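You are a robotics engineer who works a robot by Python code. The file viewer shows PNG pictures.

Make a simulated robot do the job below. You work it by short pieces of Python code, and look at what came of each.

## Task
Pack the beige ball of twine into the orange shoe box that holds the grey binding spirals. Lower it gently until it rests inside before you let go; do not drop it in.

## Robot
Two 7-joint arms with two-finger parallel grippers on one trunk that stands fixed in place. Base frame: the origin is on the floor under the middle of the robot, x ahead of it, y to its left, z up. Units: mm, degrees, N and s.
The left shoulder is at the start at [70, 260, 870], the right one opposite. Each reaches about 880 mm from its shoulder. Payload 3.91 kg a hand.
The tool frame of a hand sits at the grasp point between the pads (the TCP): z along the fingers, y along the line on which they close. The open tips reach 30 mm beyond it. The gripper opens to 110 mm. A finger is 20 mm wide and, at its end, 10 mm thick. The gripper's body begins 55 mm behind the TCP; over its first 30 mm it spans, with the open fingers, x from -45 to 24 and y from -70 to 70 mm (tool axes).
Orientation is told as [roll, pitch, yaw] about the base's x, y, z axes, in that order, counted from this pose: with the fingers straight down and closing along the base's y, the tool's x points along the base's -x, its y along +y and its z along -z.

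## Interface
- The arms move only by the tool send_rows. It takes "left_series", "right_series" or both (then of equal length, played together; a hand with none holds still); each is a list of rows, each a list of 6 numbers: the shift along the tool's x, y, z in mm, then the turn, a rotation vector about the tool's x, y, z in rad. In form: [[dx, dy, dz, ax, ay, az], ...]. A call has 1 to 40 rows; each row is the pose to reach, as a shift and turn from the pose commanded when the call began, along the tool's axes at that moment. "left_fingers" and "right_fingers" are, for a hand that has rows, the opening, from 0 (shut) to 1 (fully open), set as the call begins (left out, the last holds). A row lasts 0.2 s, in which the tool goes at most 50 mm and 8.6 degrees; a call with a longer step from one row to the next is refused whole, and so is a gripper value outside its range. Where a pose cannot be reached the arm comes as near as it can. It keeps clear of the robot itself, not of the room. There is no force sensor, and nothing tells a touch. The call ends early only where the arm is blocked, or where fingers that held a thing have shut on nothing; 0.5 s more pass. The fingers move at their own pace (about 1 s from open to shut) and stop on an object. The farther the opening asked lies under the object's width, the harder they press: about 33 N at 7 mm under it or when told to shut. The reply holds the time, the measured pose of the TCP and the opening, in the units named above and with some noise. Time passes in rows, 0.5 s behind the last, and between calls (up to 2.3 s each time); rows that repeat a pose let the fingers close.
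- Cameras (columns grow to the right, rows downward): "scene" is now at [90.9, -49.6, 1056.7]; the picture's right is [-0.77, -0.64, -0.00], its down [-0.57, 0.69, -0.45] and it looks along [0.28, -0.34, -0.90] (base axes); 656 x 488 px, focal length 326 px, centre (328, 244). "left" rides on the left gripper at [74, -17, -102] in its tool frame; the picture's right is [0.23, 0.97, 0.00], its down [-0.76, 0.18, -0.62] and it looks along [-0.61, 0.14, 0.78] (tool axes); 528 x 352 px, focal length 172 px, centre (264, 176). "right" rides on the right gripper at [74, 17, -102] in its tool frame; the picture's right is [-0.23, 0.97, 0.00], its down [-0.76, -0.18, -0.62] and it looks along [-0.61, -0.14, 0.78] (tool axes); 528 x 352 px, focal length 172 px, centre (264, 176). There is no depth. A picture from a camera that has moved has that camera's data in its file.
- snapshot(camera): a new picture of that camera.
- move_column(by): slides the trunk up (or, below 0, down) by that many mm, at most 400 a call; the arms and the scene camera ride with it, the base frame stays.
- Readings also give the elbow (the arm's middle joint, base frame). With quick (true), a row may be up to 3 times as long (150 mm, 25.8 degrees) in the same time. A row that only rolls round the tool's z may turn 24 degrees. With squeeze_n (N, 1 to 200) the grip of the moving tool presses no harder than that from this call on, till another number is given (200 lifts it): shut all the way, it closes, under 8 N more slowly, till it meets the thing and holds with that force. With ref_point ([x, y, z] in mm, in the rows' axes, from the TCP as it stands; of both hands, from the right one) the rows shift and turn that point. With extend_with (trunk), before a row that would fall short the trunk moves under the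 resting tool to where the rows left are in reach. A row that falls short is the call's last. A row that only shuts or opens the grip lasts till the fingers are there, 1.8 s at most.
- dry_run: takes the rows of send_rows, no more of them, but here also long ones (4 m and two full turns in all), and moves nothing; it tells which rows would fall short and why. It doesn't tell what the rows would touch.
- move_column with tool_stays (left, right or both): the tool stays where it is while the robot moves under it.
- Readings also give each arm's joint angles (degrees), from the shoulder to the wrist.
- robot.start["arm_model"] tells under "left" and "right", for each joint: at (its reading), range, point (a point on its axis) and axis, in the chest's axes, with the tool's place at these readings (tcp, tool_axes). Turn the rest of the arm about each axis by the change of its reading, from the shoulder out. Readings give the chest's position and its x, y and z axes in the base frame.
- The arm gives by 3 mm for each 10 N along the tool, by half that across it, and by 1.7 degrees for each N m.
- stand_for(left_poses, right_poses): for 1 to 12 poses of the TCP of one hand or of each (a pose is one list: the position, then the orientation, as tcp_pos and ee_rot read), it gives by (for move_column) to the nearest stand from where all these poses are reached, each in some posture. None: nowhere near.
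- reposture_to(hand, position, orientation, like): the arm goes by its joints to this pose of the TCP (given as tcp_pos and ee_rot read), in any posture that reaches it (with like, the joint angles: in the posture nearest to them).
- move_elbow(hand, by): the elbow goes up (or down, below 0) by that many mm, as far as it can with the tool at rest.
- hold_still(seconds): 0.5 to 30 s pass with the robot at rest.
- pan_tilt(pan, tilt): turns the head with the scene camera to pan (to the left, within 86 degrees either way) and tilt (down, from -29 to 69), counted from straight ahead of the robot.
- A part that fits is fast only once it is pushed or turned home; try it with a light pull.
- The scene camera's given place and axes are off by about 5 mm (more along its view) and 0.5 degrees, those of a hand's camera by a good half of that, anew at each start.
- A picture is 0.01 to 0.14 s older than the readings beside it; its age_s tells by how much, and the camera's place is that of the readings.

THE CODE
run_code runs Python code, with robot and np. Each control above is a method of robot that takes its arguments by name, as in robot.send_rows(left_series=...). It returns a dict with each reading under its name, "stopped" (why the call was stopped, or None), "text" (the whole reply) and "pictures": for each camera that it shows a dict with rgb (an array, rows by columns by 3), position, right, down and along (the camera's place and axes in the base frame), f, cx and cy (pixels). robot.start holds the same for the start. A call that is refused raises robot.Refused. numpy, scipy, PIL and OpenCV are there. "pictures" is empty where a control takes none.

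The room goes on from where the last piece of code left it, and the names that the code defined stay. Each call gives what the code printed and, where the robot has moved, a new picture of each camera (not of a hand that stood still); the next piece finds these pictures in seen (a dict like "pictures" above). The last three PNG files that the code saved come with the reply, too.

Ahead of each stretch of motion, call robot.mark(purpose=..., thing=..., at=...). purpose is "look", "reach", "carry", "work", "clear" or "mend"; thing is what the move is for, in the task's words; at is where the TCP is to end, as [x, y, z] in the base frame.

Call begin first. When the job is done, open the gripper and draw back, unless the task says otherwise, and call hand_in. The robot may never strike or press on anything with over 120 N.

Request:
begin()

```text
The code runs in /workdir/runs/start0.
time_s: 0.0
left_tcp_pos: [385.1, -30.7, 422.7]
left_ee_rot: [0.0, 0.0, 0.0]
left_grip_width: 110.0
left_joint angles: [17.6, -6.3, -54.2, 97.5, 25.7, -115.2, 30.2]
left_elbow: [201.4, 193.5, 522.5]
right_tcp_pos: [309.8, -384.7, 361.8]
right_ee_rot: [0.1, 0.0, 0.0]
right_grip_width: 109.8
right_joint angles: [16.9, 56.3, -44.4, 113.1, -81.7, -38.8, 128.3]
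right_elbow: [157.0, -559.9, 660.7]
trunk travel left (down, up): [-380.0, 560.0]
chest position: [-0.1, -0.5, 869.3]
chest axes: [[1.0, -0.0002, -0.0001], [0.0002, 1.0, 0.0002], [0.0001, -0.0002, 1.0]]
head pan, tilt: [-50.4, 63.5]
at 0 s; pictures: scene, right, left
```

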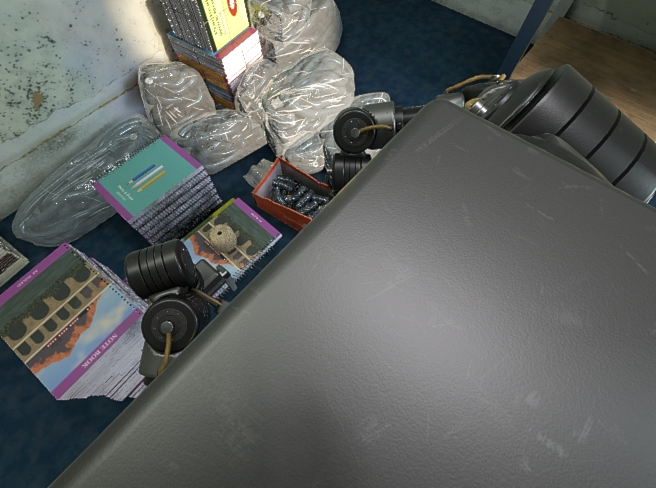

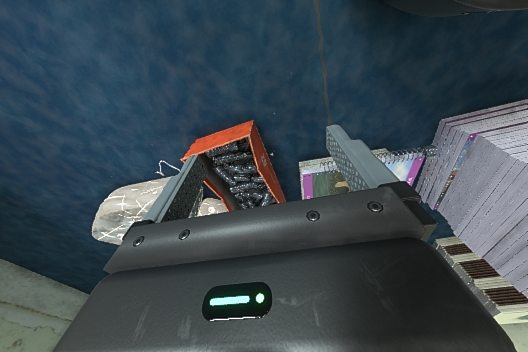

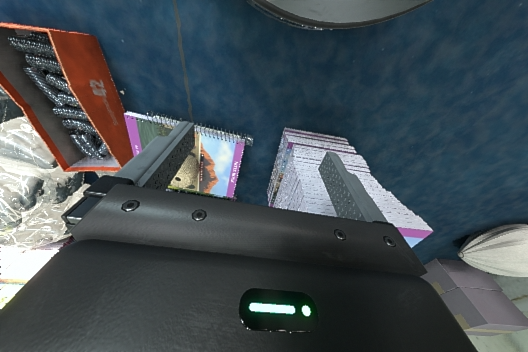

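```python
from PIL import Image
import numpy as np
print(robot.start.keys())
P=robot.start['pictures']
for k,v in P.items():
    print(k,{a:b for a,b in v.items() if a!='rgb'})
print(robot.start['arm_model'])
def crop(pic,box,s,name):
    im=Image.fromarray(pic['rgb']).crop(box)
    im=im.resize((im.width*s,im.height*s),Image.BICUBIC); im.save(name)
crop(P['scene'],(160,120,400,320),5,'a.png')
crop(P['left'],(0,0,300,220),4,'b.png')
crop(P['right'],(150,90,450,250),4,'c.png')
```

```text
dict_keys(['stopped', 'text', 'time_s', 'left_tcp_pos', 'left_ee_rot', 'left_grip_width', 'left_joint angles', 'left_elbow', 'right_tcp_pos', 'right_ee_rot', 'right_grip_width', 'right_joint angles', 'right_elbow', 'trunk travel left (down, up)', 'chest position', 'chest axes', 'head pan, tilt', 'pictures', 'arm_model'])
scene {'position': array([  90.9,  -49.6, 1056.7]), 'right': array([-7.705e-01, -6.374e-01, -1.000e-04]), 'down': array([-0.5707,  0.6899, -0.4453]), 'along': array([ 0.2839, -0.3431, -0.8954]), 'f': 326.3, 'cx': 328.0, 'cy': 244.0, 'age_s': 0.04}
right {'position': array([ 235.9, -368.5,  464.8]), 'right': array([ 2.287e-01,  9.735e-01, -1.000e-04]), 'down': array([ 0.7616, -0.1789,  0.6227]), 'along': array([ 0.6063, -0.1425, -0.7824]), 'f': 172.4, 'cx': 264.0, 'cy': 176.0, 'age_s': 0.02}
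left {'position': array([312.4, -46.2, 527.6]), 'right': array([-0.2272,  0.9738, -0.0013]), 'down': array([0.7608, 0.1783, 0.6241]), 'along': array([ 0.608 ,  0.1408, -0.7813]), 'f': 172.4, 'cx': 264.0, 'cy': 176.0, 'age_s': 0.038}
{'left': {'at': [17.63, -6.27, -54.18, 97.55, 25.69, -115.17, 30.17], 'range': [[-66.0, 170.0], [-23.0, 147.0], [-147.0, 147.0], [2.0, 144.0], [-84.0, 84.0], [-115.0, 115.0], [-172.0, 172.0]], 'point': [[69.9, 188.0, 0.0], [69.9, 260.3, 0.0], [104.1, 247.9, -107.5], [200.3, 193.9, -350.3], [324.7, 5.2, -289.2], [385.3, -30.0, -256.2], [385.4, -30.1, -311.2]], 'axis': [[0.0, -1.0, 0.0002], [0.953, 0.0001, 0.3029], [-0.3011, 0.1095, 0.9473], [-0.7921, -0.5818, -0.1845], [-0.3683, 0.2144, 0.9047], [-0.5027, -0.8645, 0.0002], [-0.0007, 0.0007, 1.0]], 'slides': [False, False, False, False, False, False, False], 'tcp': [385.5, -30.2, -446.2], 'tool_axes': [[-1.0, 0.0002, -0.0007], [0.0002, 1.0, -0.0007], [0.0007, -0.0007, -1.0]]}, 'right': {'at': [16.86, 56.27, -44.4, 113.13, -81.68, -38.78, 128.28], 'range': [[-66.0, 170.0], [-23.0, 147.0], [-147.0, 147.0], [2.0, 144.0], [-84.0, 84.0], [-115.0, 115.0], [-172.0, 172.0]], 'point': [[69.9, -187.6, 0.1], [69.9, -260.0, 0.1], [88.2, -354.4, -60.2], [157.3, -562.6, -211.7], [339.5, -422.9, -257.4], [309.5, -384.8, -317.8], [309.5, -384.8, -372.8]], 'axis': [[0.0, -1.0, 0.0002], [-0.957, -0.0001, -0.2901], [0.1611, -0.8317, -0.5313], [0.4973, -0.3966, 0.7717], [0.483, -0.6123, -0.6259], [0.7851, 0.6194, -0.0001], [0.0003, -0.0005, -1.0]], 'slides': [False, False, False, False, False, False, False], 'tcp': [309.5, -384.9, -507.8], 'tool_axes': [[-1.0, 0.0001, -0.0003], [0.0001, 1.0, -0.0005], [0.0003, -0.0005, -1.0]]}}
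at 0 s; pictures: a.png, b.png, c.png
```

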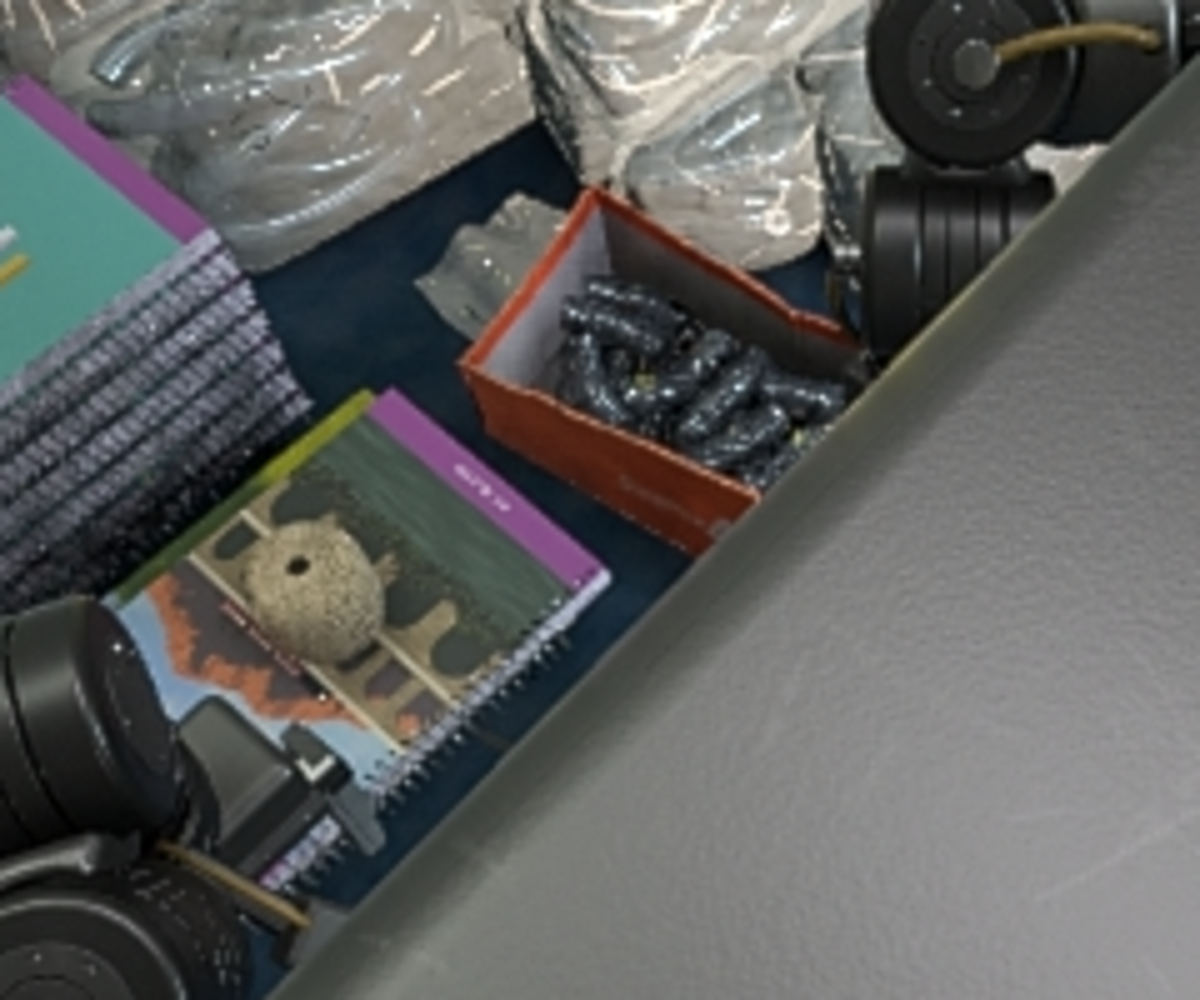

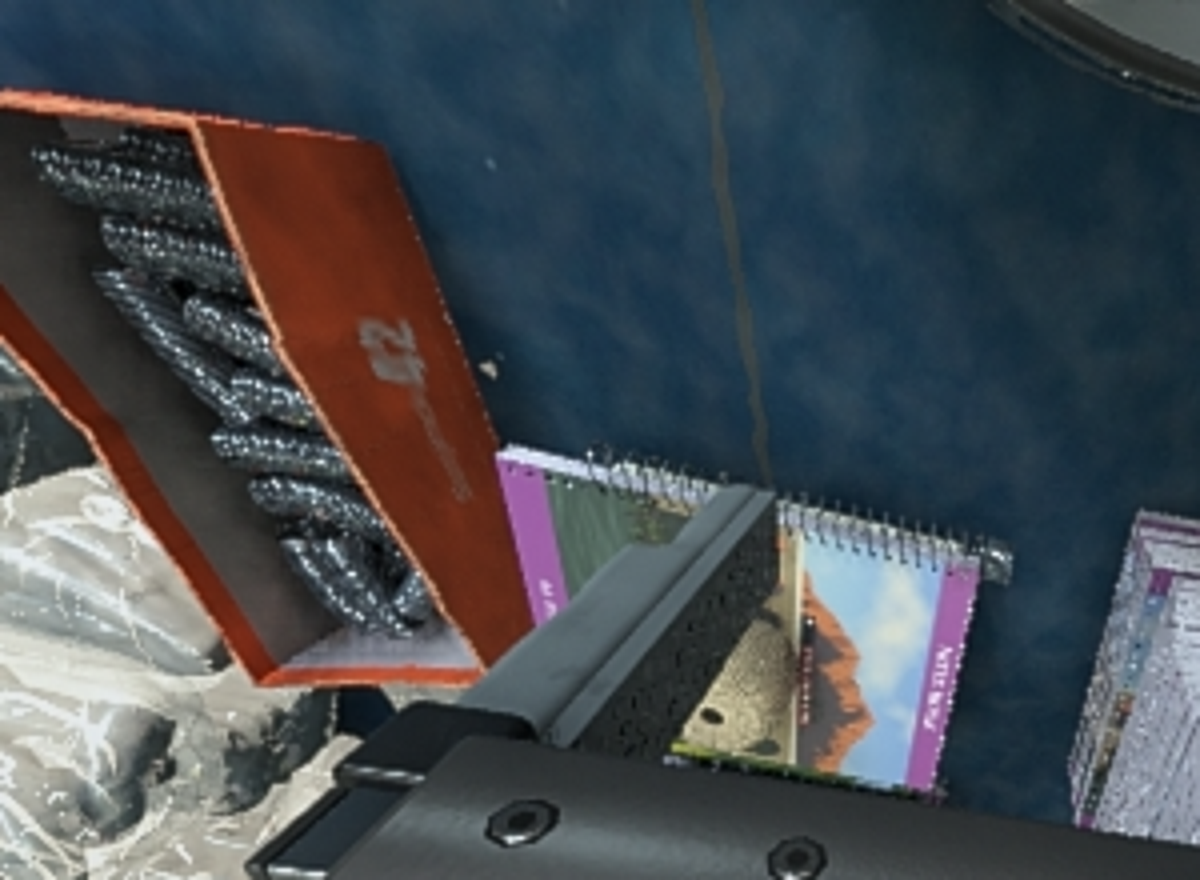

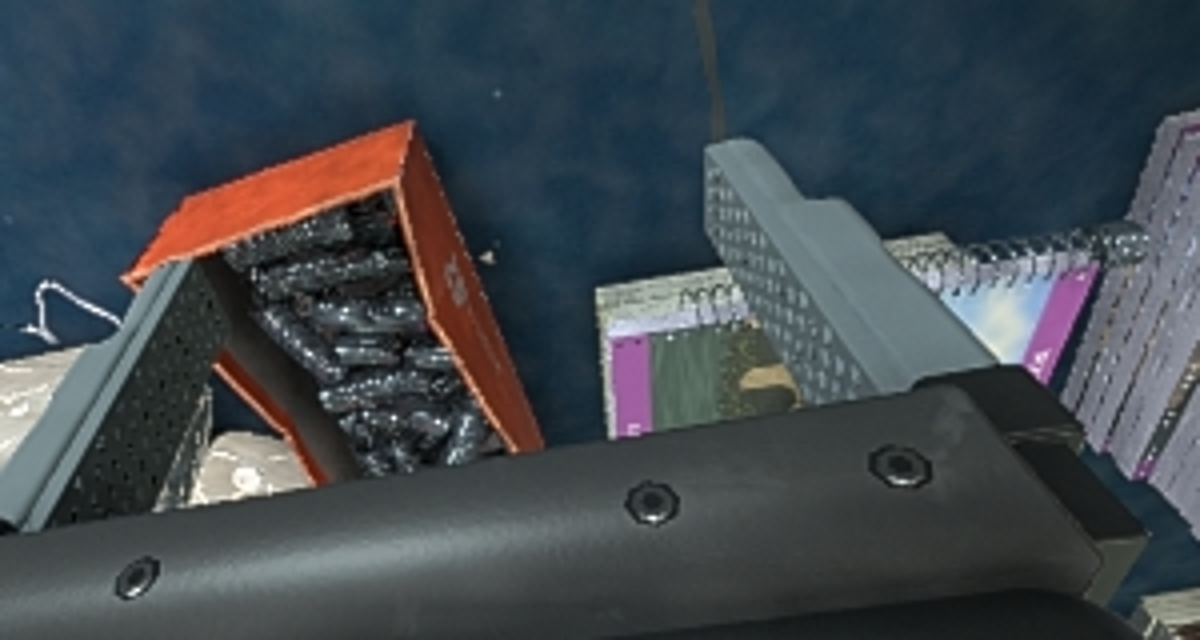

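```python
np.set_printoptions(precision=1,suppress=True)
def ray(p,u,v):
    d=np.array(p['along'])+np.array(p['right'])*(u-p['cx'])/p['f']+np.array(p['down'])*(v-p['cy'])/p['f']
    return np.array(p['position'],float),d/np.linalg.norm(d)
def tri(*obs):
    A=np.zeros((3,3));b=np.zeros(3);R=[]
    for p,u,v in obs:
        o,d=ray(p,u,v);M=np.eye(3)-np.outer(d,d);A+=M;b+=M@o;R.append((o,M))
    x=np.linalg.solve(A,b)
    return x,[round(float(np.linalg.norm(M@(x-o))),1) for o,M in R]
def onz(p,u,v,z):
    o,d=ray(p,u,v);return o+d*(z-o[2])/d[2]
def proj(p,x):
    r=np.array(x)-p['position'];z=r@p['along']
    return np.array([p['cx']+p['f']*(r@p['right'])/z,p['cy']+p['f']*(r@p['down'])/z])
S=lambda u,v:(P['scene'],160+u/5,120+v/5)
L=lambda u,v:(P['left'],u/4,v/4)
Rr=lambda u,v:(P['right'],150+u/4,90+v/4)
print('hole',tri(S(298,566),L(711,716)))
print('nb corner near right',tri(S(603,570),L(498,461),Rr(610,337)))
print('nb corner near left',tri(L(980,568),Rr(1100,264)))
print('box far-left top',tri(S(464,364),L(487,680)))
print('box far-right top',tri(S(592,188),L(257,686)))
print('box near-left top',tri(L(194,120),Rr(399,181)))
print('box near-left bottom',tri(L(385,145),Rr(412,121)))
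print('box left kink',tri(L(277,342),Rr(432,318)))
print('box right kink',tri(S(795,314),L(88,432),Rr(287,436)))
print('crumb',tri(L(488,369),Rr(486,258)))
print('near right top',onz(*Rr(123,278),130))
print('spiral end',tri(S(570,315),L(290,545)))
print('spiral end',tri(S(715,345),L(262,492),Rr(330,398)))
print('spiral end',tri(S(755,360),L(222,445),Rr(342,350)))
```

```text
hole (array([ 652.1, -204.6,  172. ]), [0.2, 0.2])
nb corner near right (array([ 527.1, -336.7,  117.3]), [4.1, 0.6, 4.5])
nb corner near left (array([533.3, -47.2, 115.9]), [0.9, 0.9])
box far-left top (array([ 728.3, -404.5,   97.3]), [2.9, 2.9])
box far-right top (array([ 768. , -576.2,  102.3]), [0.6, 0.6])
box near-left top (array([ 391.3, -437.4,  110.6]), [0.1, 0.1])
box near-left bottom (array([ 399.9, -438.2,   -2.3]), [0.0, 0.0])
box left kink (array([ 487.7, -443.5,  109.3]), [0.4, 0.4])
box right kink (array([ 571.4, -579.2,  106.2]), [2.9, 1.3, 2.6])
crumb (array([ 519.4, -411. ,   -1.5]), [0.8, 0.8])
near right top [ 404.1 -605.3  130. ]
spiral end (array([ 628.3, -454.3,  154.9]), [32.4, 32.4])
spiral end (array([ 639.1, -577.3,   14.8]), [11.3, 11.0, 15.5])
spiral end (array([ 580.4, -551.6,   48.2]), [17.7, 14.1, 31.5])
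at 0 s; pictures: none, as the robot has not moved
```

```python
import cv2
for n,o in dict(fl=S(464,364),fr=S(592,188),rk=S(795,314),lk=S(755,495),Lfl=L(487,680),Lfr=L(257,686),nr=Rr(123,278),nl=Rr(399,181)).items(): print(n,onz(*o,108))
def ortho(p,z,xr,yr,s=2):
    xs=np.arange(xr[1],xr[0],-1/s);ys=np.arange(yr[1],yr[0],-1/s)
    X,Y=np.meshgrid(xs,ys,indexing='ij');r=np.stack([X,Y,np.full_like(X,z)],-1)-p['position']
    zz=r@p['along'];u=p['cx']+p['f']*(r@p['right'])/zz-.5;v=p['cy']+p['f']*(r@p['down'])/zz-.5
    return cv2.remap(p['rgb'],u.astype('f4'),v.astype('f4'),cv2.INTER_CUBIC)
Image.fromarray(np.hstack([ortho(P[c],60,(350,800),(-660,-380),1.6) for c in ('scene','left','right')])).save('a.png')
crop(P['scene'],(198,212,248,262),18,'b.png')
crop(P['left'],(155,135,215,200),14,'c.png')
```

```text
fl [ 724.2 -399.5  108. ]
fr [ 764.6 -572.9  108. ]
rk [ 572.6 -581.2  108. ]
lk [ 496.  -449.2  108. ]
Lfl [ 714.8 -396.2  108. ]
Lfr [ 761.1 -569.1  108. ]
nr [ 415.1 -620.8  108. ]
nl [ 392.3 -437.9  108. ]
at 0 s; pictures: a.png, b.png, c.png
```

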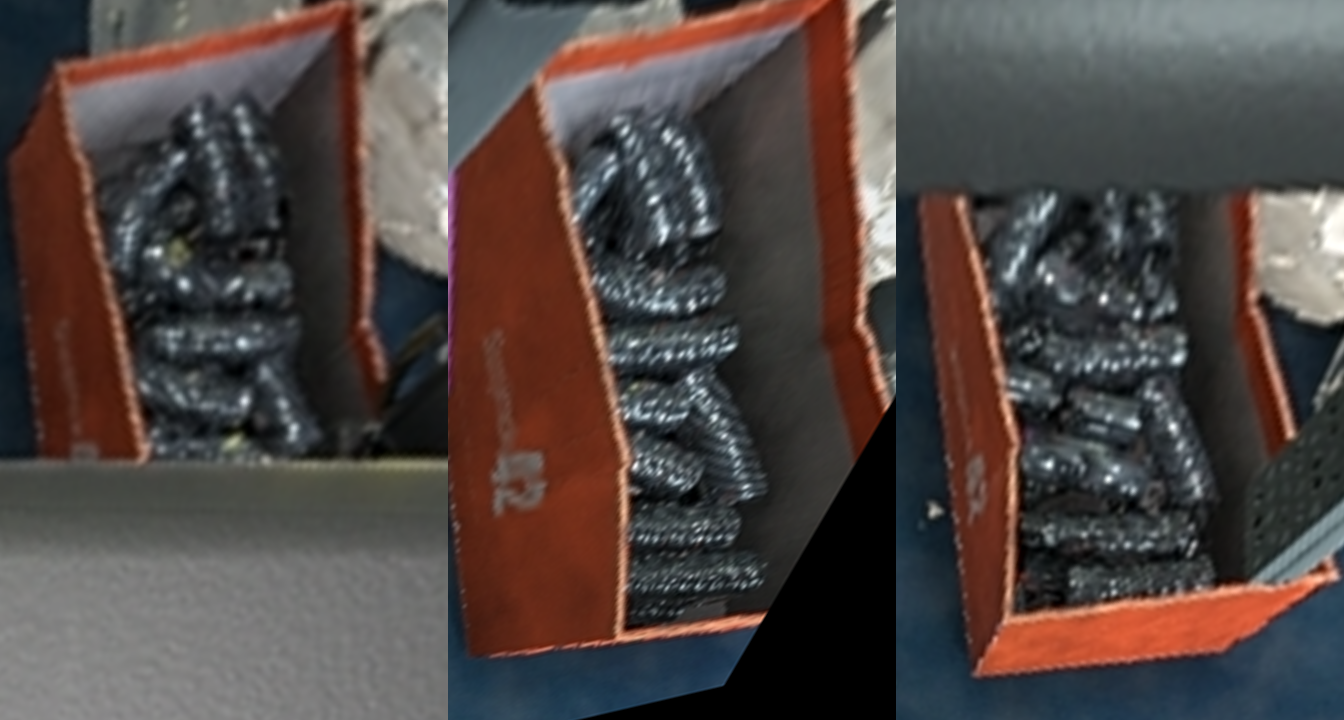

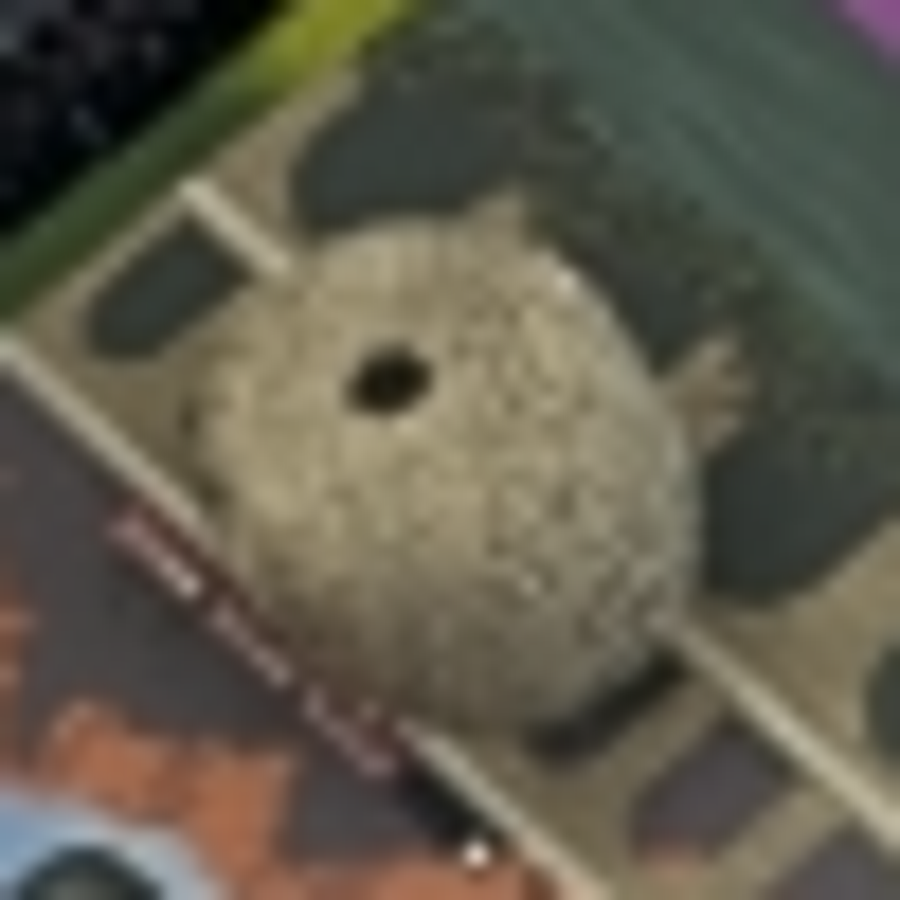

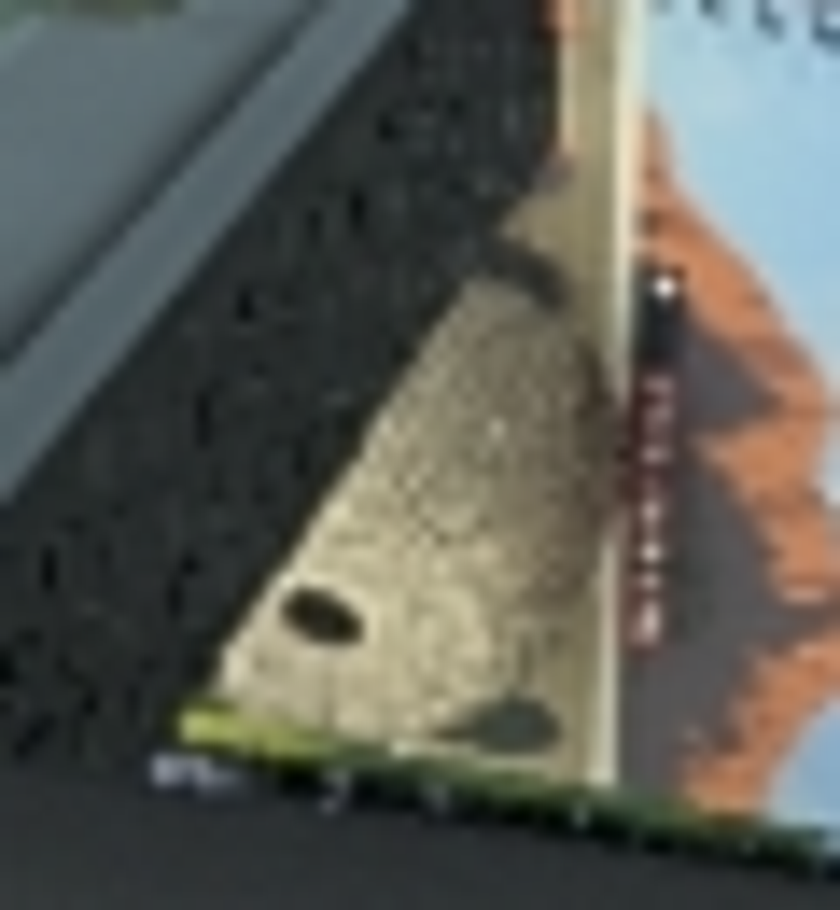

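```python
B=lambda u,v:(P['scene'],198+u/18,212+v/18)
out=[(200,430),(235,330),(300,262),(400,220),(560,275),(650,385),(700,510),(680,610),(600,690),(470,740),(330,670),(230,550)]
for z in (140,145,150,155): print(z,onz(*B(452,478),z))
c=onz(*B(452,478),148)
for u,v in out:
    o,d=ray(*B(u,v)); r=(o+d*((c-o)@d))-c; print(r,np.linalg.norm(r).round(1))
print('white dot',tri(B(477,852),(P['left'],155+664/14,135+287/14)))
print('hole',tri(B(388,381),(P['left'],155+322/14,135+617/14)))
print('nb far right',onz(*S(392,390),116))
print('teal base right',onz(*S(312,405),0))
for z in (200,250,300,350): print('teal top',z,onz(*S(215,232),z),onz(P['scene'],130,222,z))
print('left stack base',onz(P['left'],285,128,0),onz(P['left'],347,138,0))
print('left stack top',tri((P['scene'],55,399),(P['left'],432,231)))
for z in (250,300): print(onz(P['scene'],147,308,z),onz(P['scene'],66,243,z),onz(P['scene'],55,399,z))
for yaw in (0,-40,-82,45,98):
    try: print(yaw,robot.stand_for(right_poses=[[652,-205,260,0,0,yaw],[652,-205,152,0,0,yaw],[560,-515,250,0,0,yaw],[560,-515,90,0,0,yaw]])['text'])
    except Exception as e: print(e)
```

```text
140 [ 649.5 -204.2  140. ]
145 [ 646.5 -203.3  145. ]
150 [ 643.4 -202.5  150. ]
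155 [ 640.4 -201.6  155. ]
[30.3 24.  16.4] 42.0
[36.3  8.2 22.8] 43.6
[36.1 -7.5 25.5] 44.8
[ 29.7 -24.3  24.5] 45.5
[  7.6 -37.1  12.6] 39.9
[-12.8 -34.7  -0.4] 37.0
[-30.8 -25.6 -12.5] 42.0
[-38.6 -11.1 -19.5] 44.6
[-37.8   8.2 -22.2] 44.6
[-28.6  29.5 -20.1] 45.8
[-6.5 37.4 -8.6] 38.9
[15.7 34.7  5.4] 38.5
white dot (array([ 624. , -165. ,   82.5]), [0.0, 0.0])
hole (array([ 653.3, -204.7,  170.7]), [0.0, 0.0])
nb far right [ 741.6 -349.4  116. ]
teal base right [ 859.4 -337.2    0. ]
teal top 200 [ 866.6 -335.   200. ] [873.  -52.4 200. ]
teal top 250 [ 821.3 -318.3  250. ] [827.3 -52.2 250. ]
teal top 300 [ 776.  -301.7  300. ] [781.7 -52.1 300. ]
teal top 350 [ 730.8 -285.   350. ] [736.  -51.9 350. ]
left stack base [515.9  69.7   0. ] [502.3 281.1   0. ]
left stack top (array([494.5, 274.2, 366. ]), [6.0, 6.0])
[582.9  70.1 250. ] [906.9 100.7 250. ] [570.1 327.9 250. ]
[552.4  62.7 300. ] [856.4  91.4 300. ] [540.4 304.5 300. ]
0 by: -300.0
-40 by: -300.0
-82 by: -300.0
45 by: -300.0
98 by: -300.0
at 0 s; pictures: scene
```

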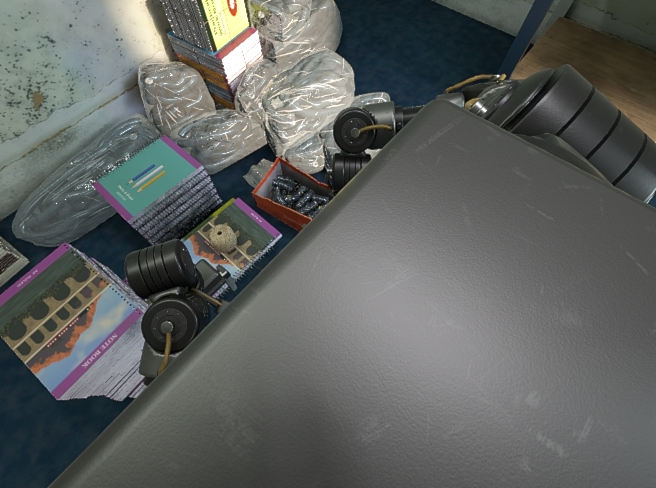

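```python
from scipy.spatial.transform import Rotation as Rot, Slerp
print('nb corner L/R',tri(L(498,461),Rr(610,337)), onz(*S(603,570),116))
print('dot',onz(*B(477,852),116),onz(P['left'],155+664/14,135+287/14,116))
for z in (185,195,205): print('hole',onz(*B(388,381),z),onz(P['left'],155+322/14,135+617/14,z))
print('base edge',onz(P['left'],320,29,0),onz(P['left'],320,29,50))
R0=np.diag([-1.,1,-1])
def Rm(rpy): return Rot.from_euler('xyz',rpy,degrees=True).as_matrix()@R0
M=robot.start['arm_model']['right']
def fk(q):
    R=np.eye(3);t=np.zeros(3);pts=[]
    for i in range(7):
        a=np.array(M['axis'][i]);p=np.array(M['point'][i]);pts.append(R@p+t)
        Ri=Rot.from_rotvec(a/np.linalg.norm(a)*np.radians(q[i]-M['at'][i])).as_matrix()
        t=R@(p-Ri@p)+t;R=R@Ri
    return R@np.array(M['tcp'])+t,R@np.array(M['tool_axes']).T,pts
from scipy.optimize import least_squares
lo,hi=np.array(M['range']).T
def ik(p,yaw,cz,q0):
    def f(q):
        x,R,_=fk(q);return np.r_[x+[0,0,cz]-p,200*Rot.from_matrix(R@Rm([0,0,yaw]).T).as_rotvec(),0.03*(q-q0)]
    s=least_squares(f,np.clip(q0,lo+.01,hi-.01),bounds=(lo,hi));return s.x,np.linalg.norm(s.fun[:6])
def sim(way):
    q=np.array(M['at']);a=np.array([310,-385,362,0,869.])
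    for b in way:
        b=np.array(b,float)
        for s in np.linspace(0,1,9)[1:]:
            w=a+(b-a)*s;q,e=ik(w[:3],w[3],w[4],q)
        print(b,q,round(e,1),'elbow',fk(q)[2][3]+[0,0,w[4]]);a=b
sim([[310,-385,362,0,569],[630,-195,280,70,569],[630,-195,160,70,569],[630,-195,220,70,569],[560,-510,220,75,569],[560,-510,90,75,569]])
```

```text
nb corner L/R (array([ 524.4, -335.3,  118.1]), [2.3, 2.3]) [ 531.9 -339.4  116. ]
dot [ 605.7 -161.   116. ] [ 600.6 -156.   116. ]
hole [ 644.2 -202.2  185. ] [ 639.6 -198.4  185. ]
hole [ 637.8 -200.5  195. ] [ 630.  -193.9  195. ]
hole [ 631.5 -198.7  205. ] [ 620.5 -189.5  205. ]
base edge [266.4  76.3   0. ] [270.8  64.7  50. ]
[ 310. -385.  362.    0.  569.] [ 143.2   60.4 -147.   144.   -66.3   10.1  162.8] 12.5 elbow [ 211.3 -580.7  714.9]
[ 630. -195.  280.   70.  569.] [ 108.5    8.4 -142.8   74.5  -44.7   29.8   89.7] 0.0 elbow [ 435.3 -296.9  665.2]
[ 630. -195.  160.   70.  569.] [  94.1    5.7 -145.5   64.1  -39.    24.9   88.3] 0.0 elbow [ 448.9 -280.1  570.7]
[ 630. -195.  220.   70.  569.] [ 101.5    7.4 -144.    70.5  -41.8   26.5   89.3] 0.0 elbow [ 444.8 -290.5  620.1]
[ 560. -510.  220.   75.  569.] [ 104.9   43.2 -147.    74.   -46.6   22.1   49.1] 0.0 elbow [ 354.2 -506.8  617.7]
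[ 560. -510.   90.   75.  569.] [  84.7   37.8 -144.7   58.4  -34.9   22.5   49.6] 0.0 elbow [ 376.3 -477.6  515.5]
at 0 s; pictures: none, as the robot has not moved
```

```python
cmd=dict(p=np.array([309.8,-384.7,361.8]),R=Rm([0,0,0]))
def rows_for(poses):
    return [list(map(float,np.r_[cmd['R'].T@(np.array(p)-cmd['p']),Rot.from_matrix(cmd['R'].T@R).as_rotvec()])) for p,R in poses]
def ease(n):
    t=np.linspace(0,1,n+1)[1:];return (1-np.cos(np.pi*t))/2
def line(p,rpy,n):
    R=Rm(rpy);rv=Rot.from_matrix(cmd['R'].T@R).as_rotvec()
    return [(cmd['p']+(np.array(p)-cmd['p'])*s,cmd['R']@Rot.from_rotvec(rv*s).as_matrix()) for s in ease(n)]
def go(poses,**kw):
    r=robot.send_rows(right_series=rows_for(poses),**kw)
    print(r['text'])
    if r['stopped']: cmd['p']=np.array(r['right_tcp_pos']);cmd['R']=Rm(r['right_ee_rot'])
    else: cmd['p'],cmd['R']=np.array(poses[-1][0],float),poses[-1][1]
    return r
ps=line([615,-200,360],[0,0,65],14)
d=robot.dry_run(right_series=rows_for(ps));print(d['text'])
sim([[615,-200,360,65,869],[615,-200,360,65,669],[615,-200,260,65,569],[630,-195,160,65,569],[560,-510,220,75,569],[560,-510,90,75,569]])
```

```text
every row is in reach
[ 615. -200.  360.   65.  869.] [ 63.5   8.3 -77.9  31.2 -70.6 -19.6  41.7] 0.0 elbow [ 411.8 -284.6  706. ]
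[ 615. -200.  360.   65.  669.] [ 87.7  18.6 -94.8  66.7 -84.    0.2  73.3] 0.0 elbow [ 437.9 -351.3  651.7]
[ 615. -200.  260.   65.  569.] [ 87.7  18.6 -94.8  66.7 -84.    0.2  73.3] 0.0 elbow [ 437.9 -351.3  551.7]
[ 630. -195.  160.   65.  569.] [  79.3   12.5 -100.5   50.8  -73.5   -0.1   64.2] 0.0 elbow [ 438.2 -311.9  493.6]
[ 560. -510.  220.   75.  569.] [  87.    50.3 -104.2   65.9  -74.1    4.9   31.5] 0.0 elbow [ 333.7 -532.   547.8]
[ 560. -510.   90.   75.  569.] [  72.4   42.3 -107.    49.4  -59.3    7.9   26.3] 0.0 elbow [ 352.9 -492.6  469.7]
at 0 s; pictures: scene
```

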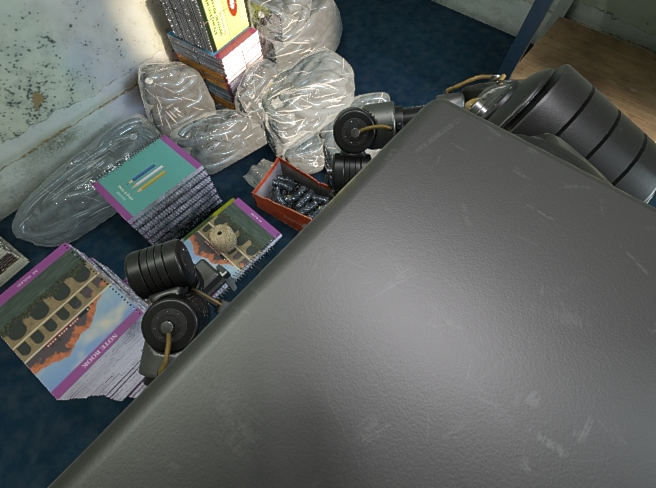

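```python
robot.mark(purpose="reach",thing="beige ball of twine",at=[625,-195,165])
r1=go(line([618,-198,360],[0,0,65],14),right_fingers=1.0)
print(r1['pictures'].keys())
```

```text
time_s: 3.2
left_tcp_pos: [385.1, -30.7, 422.6]
left_ee_rot: [0.0, 0.0, 0.0]
left_grip_width: 110.0
left_joint angles: [17.7, -6.3, -54.2, 97.6, 25.7, -115.3, 30.2]
left_elbow: [201.5, 191.8, 516.7]
right_tcp_pos: [618.4, -196.5, 359.3]
right_ee_rot: [0.1, 0.1, 65.1]
right_grip_width: 109.8
right_joint angles: [67.2, 7.1, -94.0, 32.6, -67.3, -6.4, 50.0]
right_elbow: [419.2, -277.3, 717.6]
right joints allow a turn about the tool's z of: [360.0, -260.0]
trunk travel left (down, up): [-380.0, 560.0]
chest position: [0.5, -1.0, 867.7]
chest axes: [[1.0, 0.0, -0.0001], [0.0, 1.0, 0.0], [0.0001, 0.0, 1.0]]
head pan, tilt: [-50.4, 63.5]
dict_keys([])
at 3 s; pictures: scene, right
```

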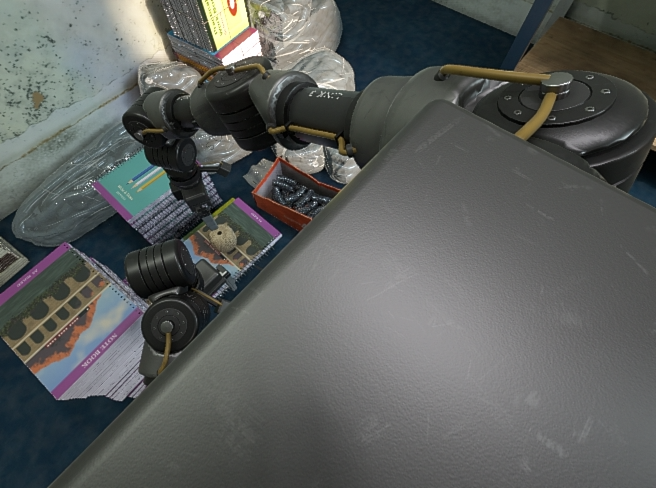

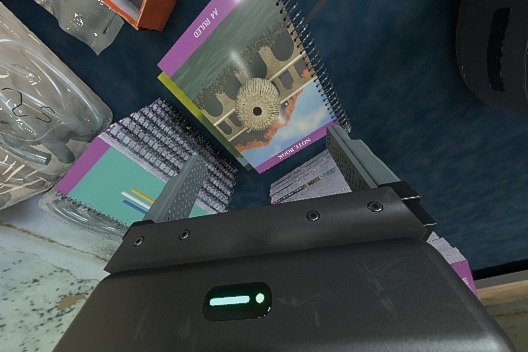

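```python
P1=dict(seen)
print({a:b for a,b in P1['right'].items() if a!='rgb'})
crop(P1['right'],(220,65,300,145),12,'a.png')
crop(P1['right'],(140,0,370,190),5,'b.png')
```

```text
{'position': array([ 569.6, -257.1,  463.6]), 'right': array([-0.8,  0.6,  0. ]), 'down': array([0.5, 0.6, 0.6]), 'along': array([ 0.4,  0.5, -0.8]), 'f': 172.4, 'cx': 264.0, 'cy': 176.0, 'age_s': 0.049}
at 3 s; pictures: a.png, b.png
```

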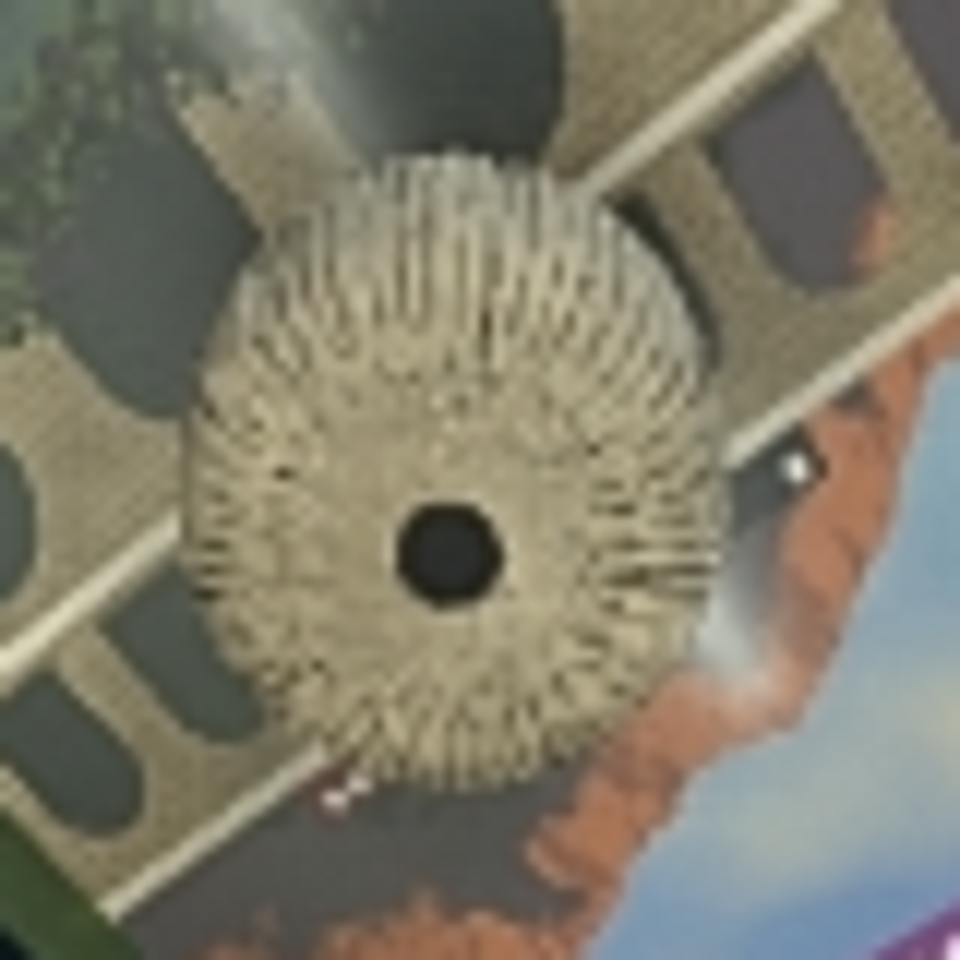

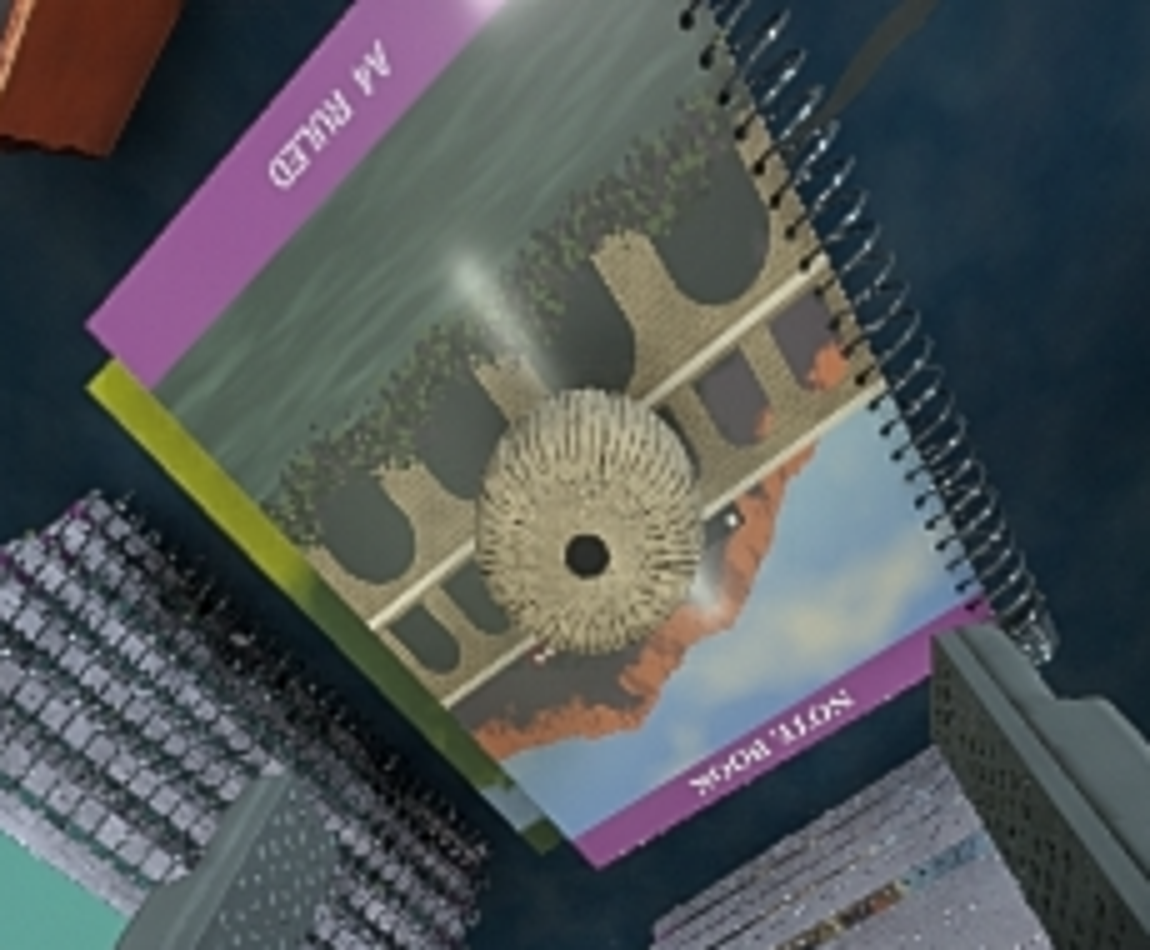

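```python
A1=lambda u,v:(P1['right'],220+u/12,65+v/12)
B1=lambda u,v:(P1['right'],140+u/5,v/5)
Lh=(P['left'],155+322/14,135+617/14);Ld=(P['left'],155+664/14,135+287/14)
print('hole',tri(A1(449,554),Lh),tri(A1(449,554),B(388,381)))
print('dot',tri(A1(795,465),Ld),tri(A1(795,465),B(477,852)))
print('far right nb',tri(B1(86,324),S(392,390)))
print('pier',tri(B1(612,243),Rr(742,378)))
print(np.linalg.norm(onz(*A1(183,480),160)-onz(*A1(730,480),160)), onz(*A1(455,155),150),onz(*A1(455,790),165),onz(*A1(456,490),157))
print('teal',tri((P1['right'],95,138),S(215,232)),tri((P1['right'],55,187),S(20,75)))
```

```text
hole (array([ 630.9, -194.8,  193.6]), [0.5, 0.5]) (array([ 627.4, -198.3,  210.2]), [0.9, 0.9])
dot (array([ 595.4, -155. ,  122.2]), [1.0, 1.0]) (array([ 594.3, -159.2,  135.8]), [0.8, 0.8])
far right nb (array([ 711.9, -333.6,  159.6]), [1.9, 1.9])
pier (array([ 578.6, -250.4,  115.8]), [1.0, 1.0])
77.1932998323873 [ 606.5 -225.1  150. ] [ 658.7 -160.8  165. ] [ 632.3 -193.1  157. ]
teal (array([ 843.6, -324.8,  223.7]), [2.3, 2.3]) (array([1117.4, -348.1,  166. ]), [3.4, 3.4])
at 3 s; pictures: none, as the robot has not moved
```

```python
def gam(p): 
    q=dict(p);q['rgb']=(255*(p['rgb']/255.)**0.55).astype('u1');return q
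crop(gam(P['left']),(230,0,460,60),5,'a.png')
crop(gam(P1['right']),(430,0,528,130),6,'b.png')
crop(gam(P['right']),(360,0,528,50),6,'c.png')
for z in (0,100,200,300):
    print(z,[onz(P['left'],u,v,z)[:2] for u,v in [(249,0),(280,21),(320,29),(380,23),(432,0)]],[onz(P1['right'],u,v,z)[:2] for u,v in [(460,5),(458,50),(475,95),(525,113)]],[onz(P['right'],u,v,z)[:2] for u,v in [(385,0),(420,15),(520,6)]])
```

```text
0 [array([257. , -93.1]), array([274.2, -18.3]), array([266.4,  76.3]), array([225.5, 205.7]), array([167.4, 291.1])] [array([240.1, -65.4]), array([247.8,  17.4]), array([220.3, 154.5]), array([116.2, 292.8])] [array([ 232.4, -131.4]), array([270.7, -60. ]), array([300.8, 123.9])]
100 [array([267.5, -84.2]), array([281.5, -23.6]), array([275.1,  53.1]), array([242. , 157.9]), array([194.9, 227.2])] [array([ 311.2, -106.8]), array([317.2, -41.8]), array([295.7,  65.7]), array([214. , 174.2])] [array([ 233.2, -182.4]), array([ 263.2, -126.3]), array([286.8,  18. ])]
200 [array([278. , -75.3]), array([288.7, -28.9]), array([283.8,  29.9]), array([258.4, 110.2]), array([222.4, 163.3])] [array([ 382.3, -148.1]), array([ 386.6, -101. ]), array([371. , -23.1]), array([311.8,  55.6])] [array([ 233.9, -233.4]), array([ 255.7, -192.7]), array([272.9, -88. ])]
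300 [array([288.5, -66.4]), array([295.9, -34.2]), array([292.6,   6.6]), array([274.9,  62.4]), array([249.9,  99.3])] [array([ 453.3, -189.5]), array([ 456. , -160.2]), array([ 446.4, -111.8]), array([409.6, -63. ])] [array([ 234.7, -284.4]), array([ 248.2, -259.1]), array([ 258.9, -193.9])]
at 3 s; pictures: a.png, b.png, c.png
```

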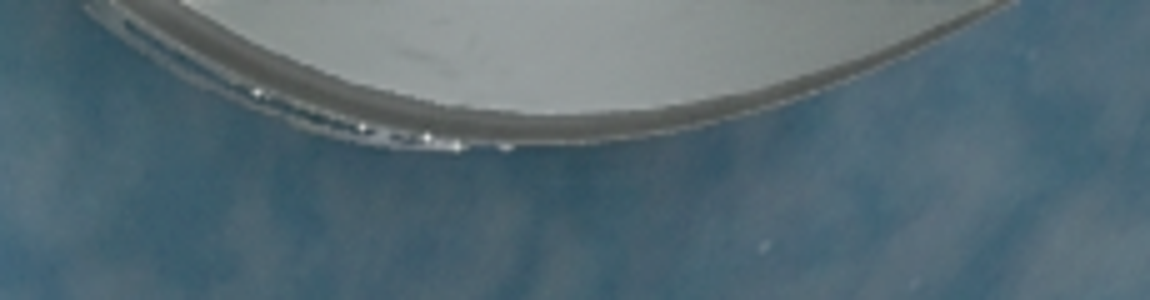

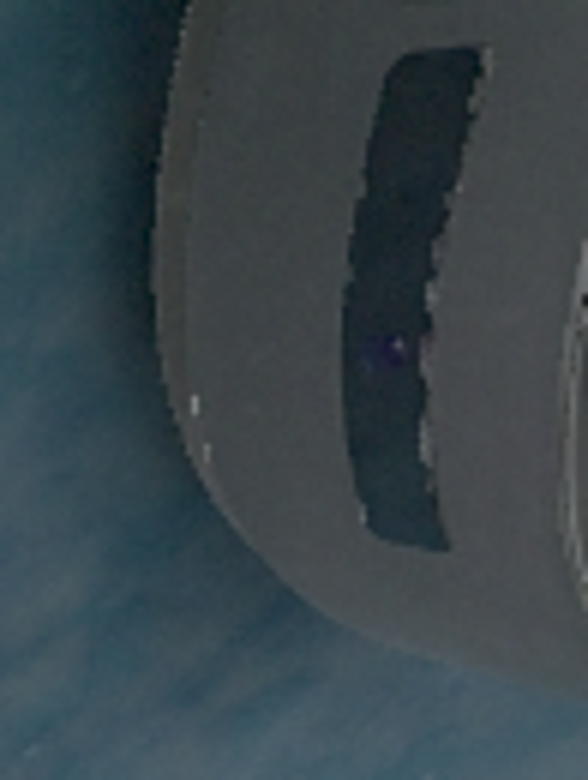

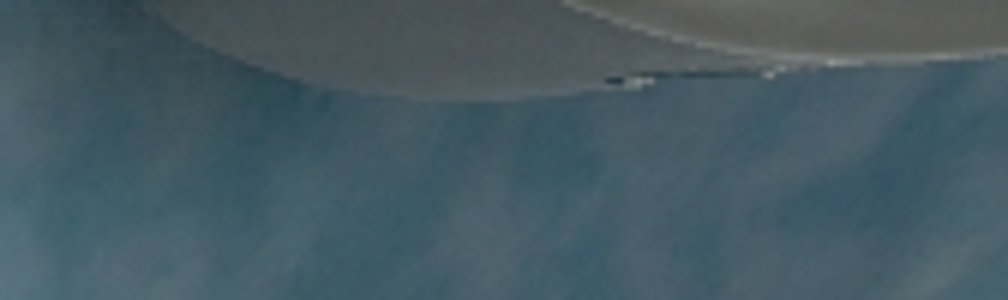

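```python
for z in (100,150,200,250,300,350):
    print(z,[onz(P['left'],u,v,z)[:2] for u,v in [(257,0),(290,21),(340,29)]],'R1',onz(P1['right'],523,82,z)[:2],'R0',[onz(P['right'],u,v,z)[:2] for u,v in [(454,0),(480,8),(515,10)]])
```

```text
100 [array([264.3, -70.5]), array([277.3,  -5.6]), array([266.6,  89.8])] R1 [224.1  93. ] R0 [array([256.7, -82.2]), array([275.5, -39.9]), array([290.3,  13.4])]
150 [array([269.9, -67.7]), array([281.4, -10.4]), array([271.9,  73.9])] R1 [271.6  44.8] R0 [array([ 253.8, -121.4]), array([270. , -84.9]), array([282.8, -38.9])]
200 [array([275.6, -64.9]), array([285.5, -15.1]), array([277.3,  58. ])] R1 [319.1  -3.3] R0 [array([ 251. , -160.7]), array([ 264.6, -130. ]), array([275.4, -91.3])]
250 [array([281.2, -62. ]), array([289.6, -19.9]), array([282.6,  42.1])] R1 [366.6 -51.5] R0 [array([ 248.1, -199.9]), array([ 259.2, -175. ]), array([ 267.9, -143.6])]
300 [array([286.8, -59.2]), array([293.7, -24.6]), array([288. ,  26.2])] R1 [414.1 -99.6] R0 [array([ 245.3, -239.2]), array([ 253.8, -220. ]), array([ 260.5, -196. ])]
350 [array([292.4, -56.3]), array([297.8, -29.4]), array([293.4,  10.3])] R1 [ 461.6 -147.7] R0 [array([ 242.4, -278.4]), array([ 248.4, -265.1]), array([ 253. , -248.3])]
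at 3 s; pictures: none, as the robot has not moved
```

```python
robot.mark(purpose="reach",thing="beige ball of twine",at=[631,-194,163])
r=robot.move_column(by=-180,tool_stays="right");print(r['text'])
if not r['stopped'] and abs(r['right_tcp_pos'][2]-360)<8:
    r=robot.move_column(by=-100,tool_stays="left");print(r['text'])
```

```text
time_s: 6.4
left_tcp_pos: [386.2, -31.4, 244.1]
left_ee_rot: [0.0, 0.0, 0.0]
left_grip_width: 110.0
left_joint angles: [17.7, -6.3, -54.2, 97.6, 25.8, -115.3, 30.2]
left_elbow: [203.1, 196.8, 339.4]
right_tcp_pos: [618.4, -196.9, 359.0]
right_ee_rot: [0.0, 0.1, 65.0]
right_grip_width: 109.8
right_joint angles: [84.4, 17.5, -92.2, 63.4, -84.2, -3.0, 70.9]
right_elbow: [440.4, -343.9, 650.4]
trunk travel left (down, up): [-200.0, 740.0]
chest position: [0.4, -0.2, 687.6]
chest axes: [[1.0, 0.0, -0.0002], [0.0, 1.0, 0.0001], [0.0002, -0.0001, 1.0]]
head pan, tilt: [-50.4, 63.5]
time_s: 7.1
left_tcp_pos: [386.0, -31.3, 243.7]
left_ee_rot: [0.0, 0.0, 0.0]
left_grip_width: 110.0
left_joint angles: [17.1, -6.7, -52.9, 97.8, 23.0, -115.2, 31.5]
left_elbow: [194.0, 191.9, 336.0]
left hand out of reach, approached as far as the arm can: row 1
right_tcp_pos: [618.4, -197.1, 357.4]
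right_ee_rot: [0.1, 0.1, 65.0]
right_grip_width: 109.8
right_joint angles: [84.4, 17.5, -92.2, 63.4, -84.2, -3.0, 70.8]
right_elbow: [439.7, -345.8, 652.8]
trunk travel left (down, up): [-199.0, 741.0]
chest position: [-1.1, -0.5, 688.5]
chest axes: [[1.0, 0.0, -0.0002], [0.0, 1.0, 0.0001], [0.0002, -0.0001, 1.0]]
head pan, tilt: [-50.4, 63.5]
at 7 s; pictures: scene, left
```

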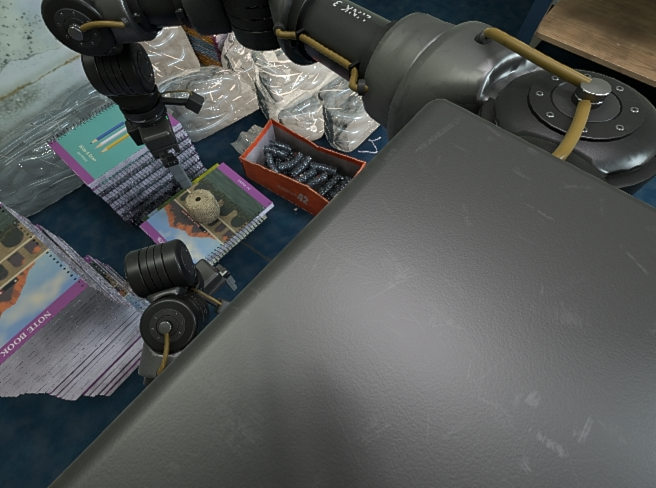

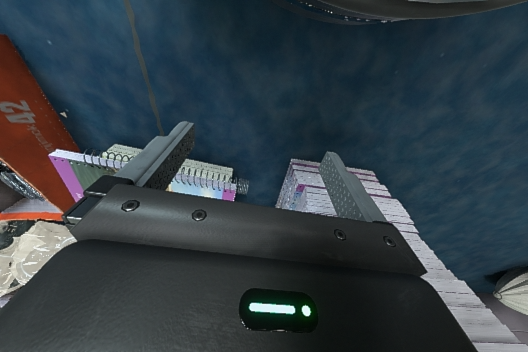

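```python
P2=dict(seen)
crop(gam(P2['left']),(260,0,528,50),5,'a.png')
crop(P2['scene'],(225,105,385,225),8,'b.png')
for z in (100,150,200,250):
    print(z,[(onz(P2['left'],u,v,z)[:2]) for u,v in [(300,0),(340,14),(390,20),(460,14),(520,1)]])
cmd['p']=np.array([618.3,-197.5,358.5])
print(robot.dry_run(right_series=rows_for([([631,-194,163],Rm([0,0,65])),([631,-194,220],Rm([0,0,65])),([540,-515,210],Rm([0,0,75])),([540,-515,85],Rm([0,0,75]))]))['text'])
```

```text
100 [array([274. , -18.3]), array([274.2,  26.2]), array([266.4,  80.4]), array([245.7, 148.8]), array([224. , 199.3])]
150 [array([281.7, -24.1]), array([281.9,  11.4]), array([275.7,  54.7]), array([259.1, 109.3]), array([241.8, 149.5])]
200 [array([289.4, -29.9]), array([289.6,  -3.3]), array([284.9,  28.9]), array([272.5,  69.7]), array([259.6,  99.7])]
250 [array([297.1, -35.7]), array([297.2, -18.1]), array([294.1,   3.2]), array([286. ,  30.1]), array([277.5,  50. ])]
every row is in reach
at 7 s; pictures: scene, a.png, b.png
```

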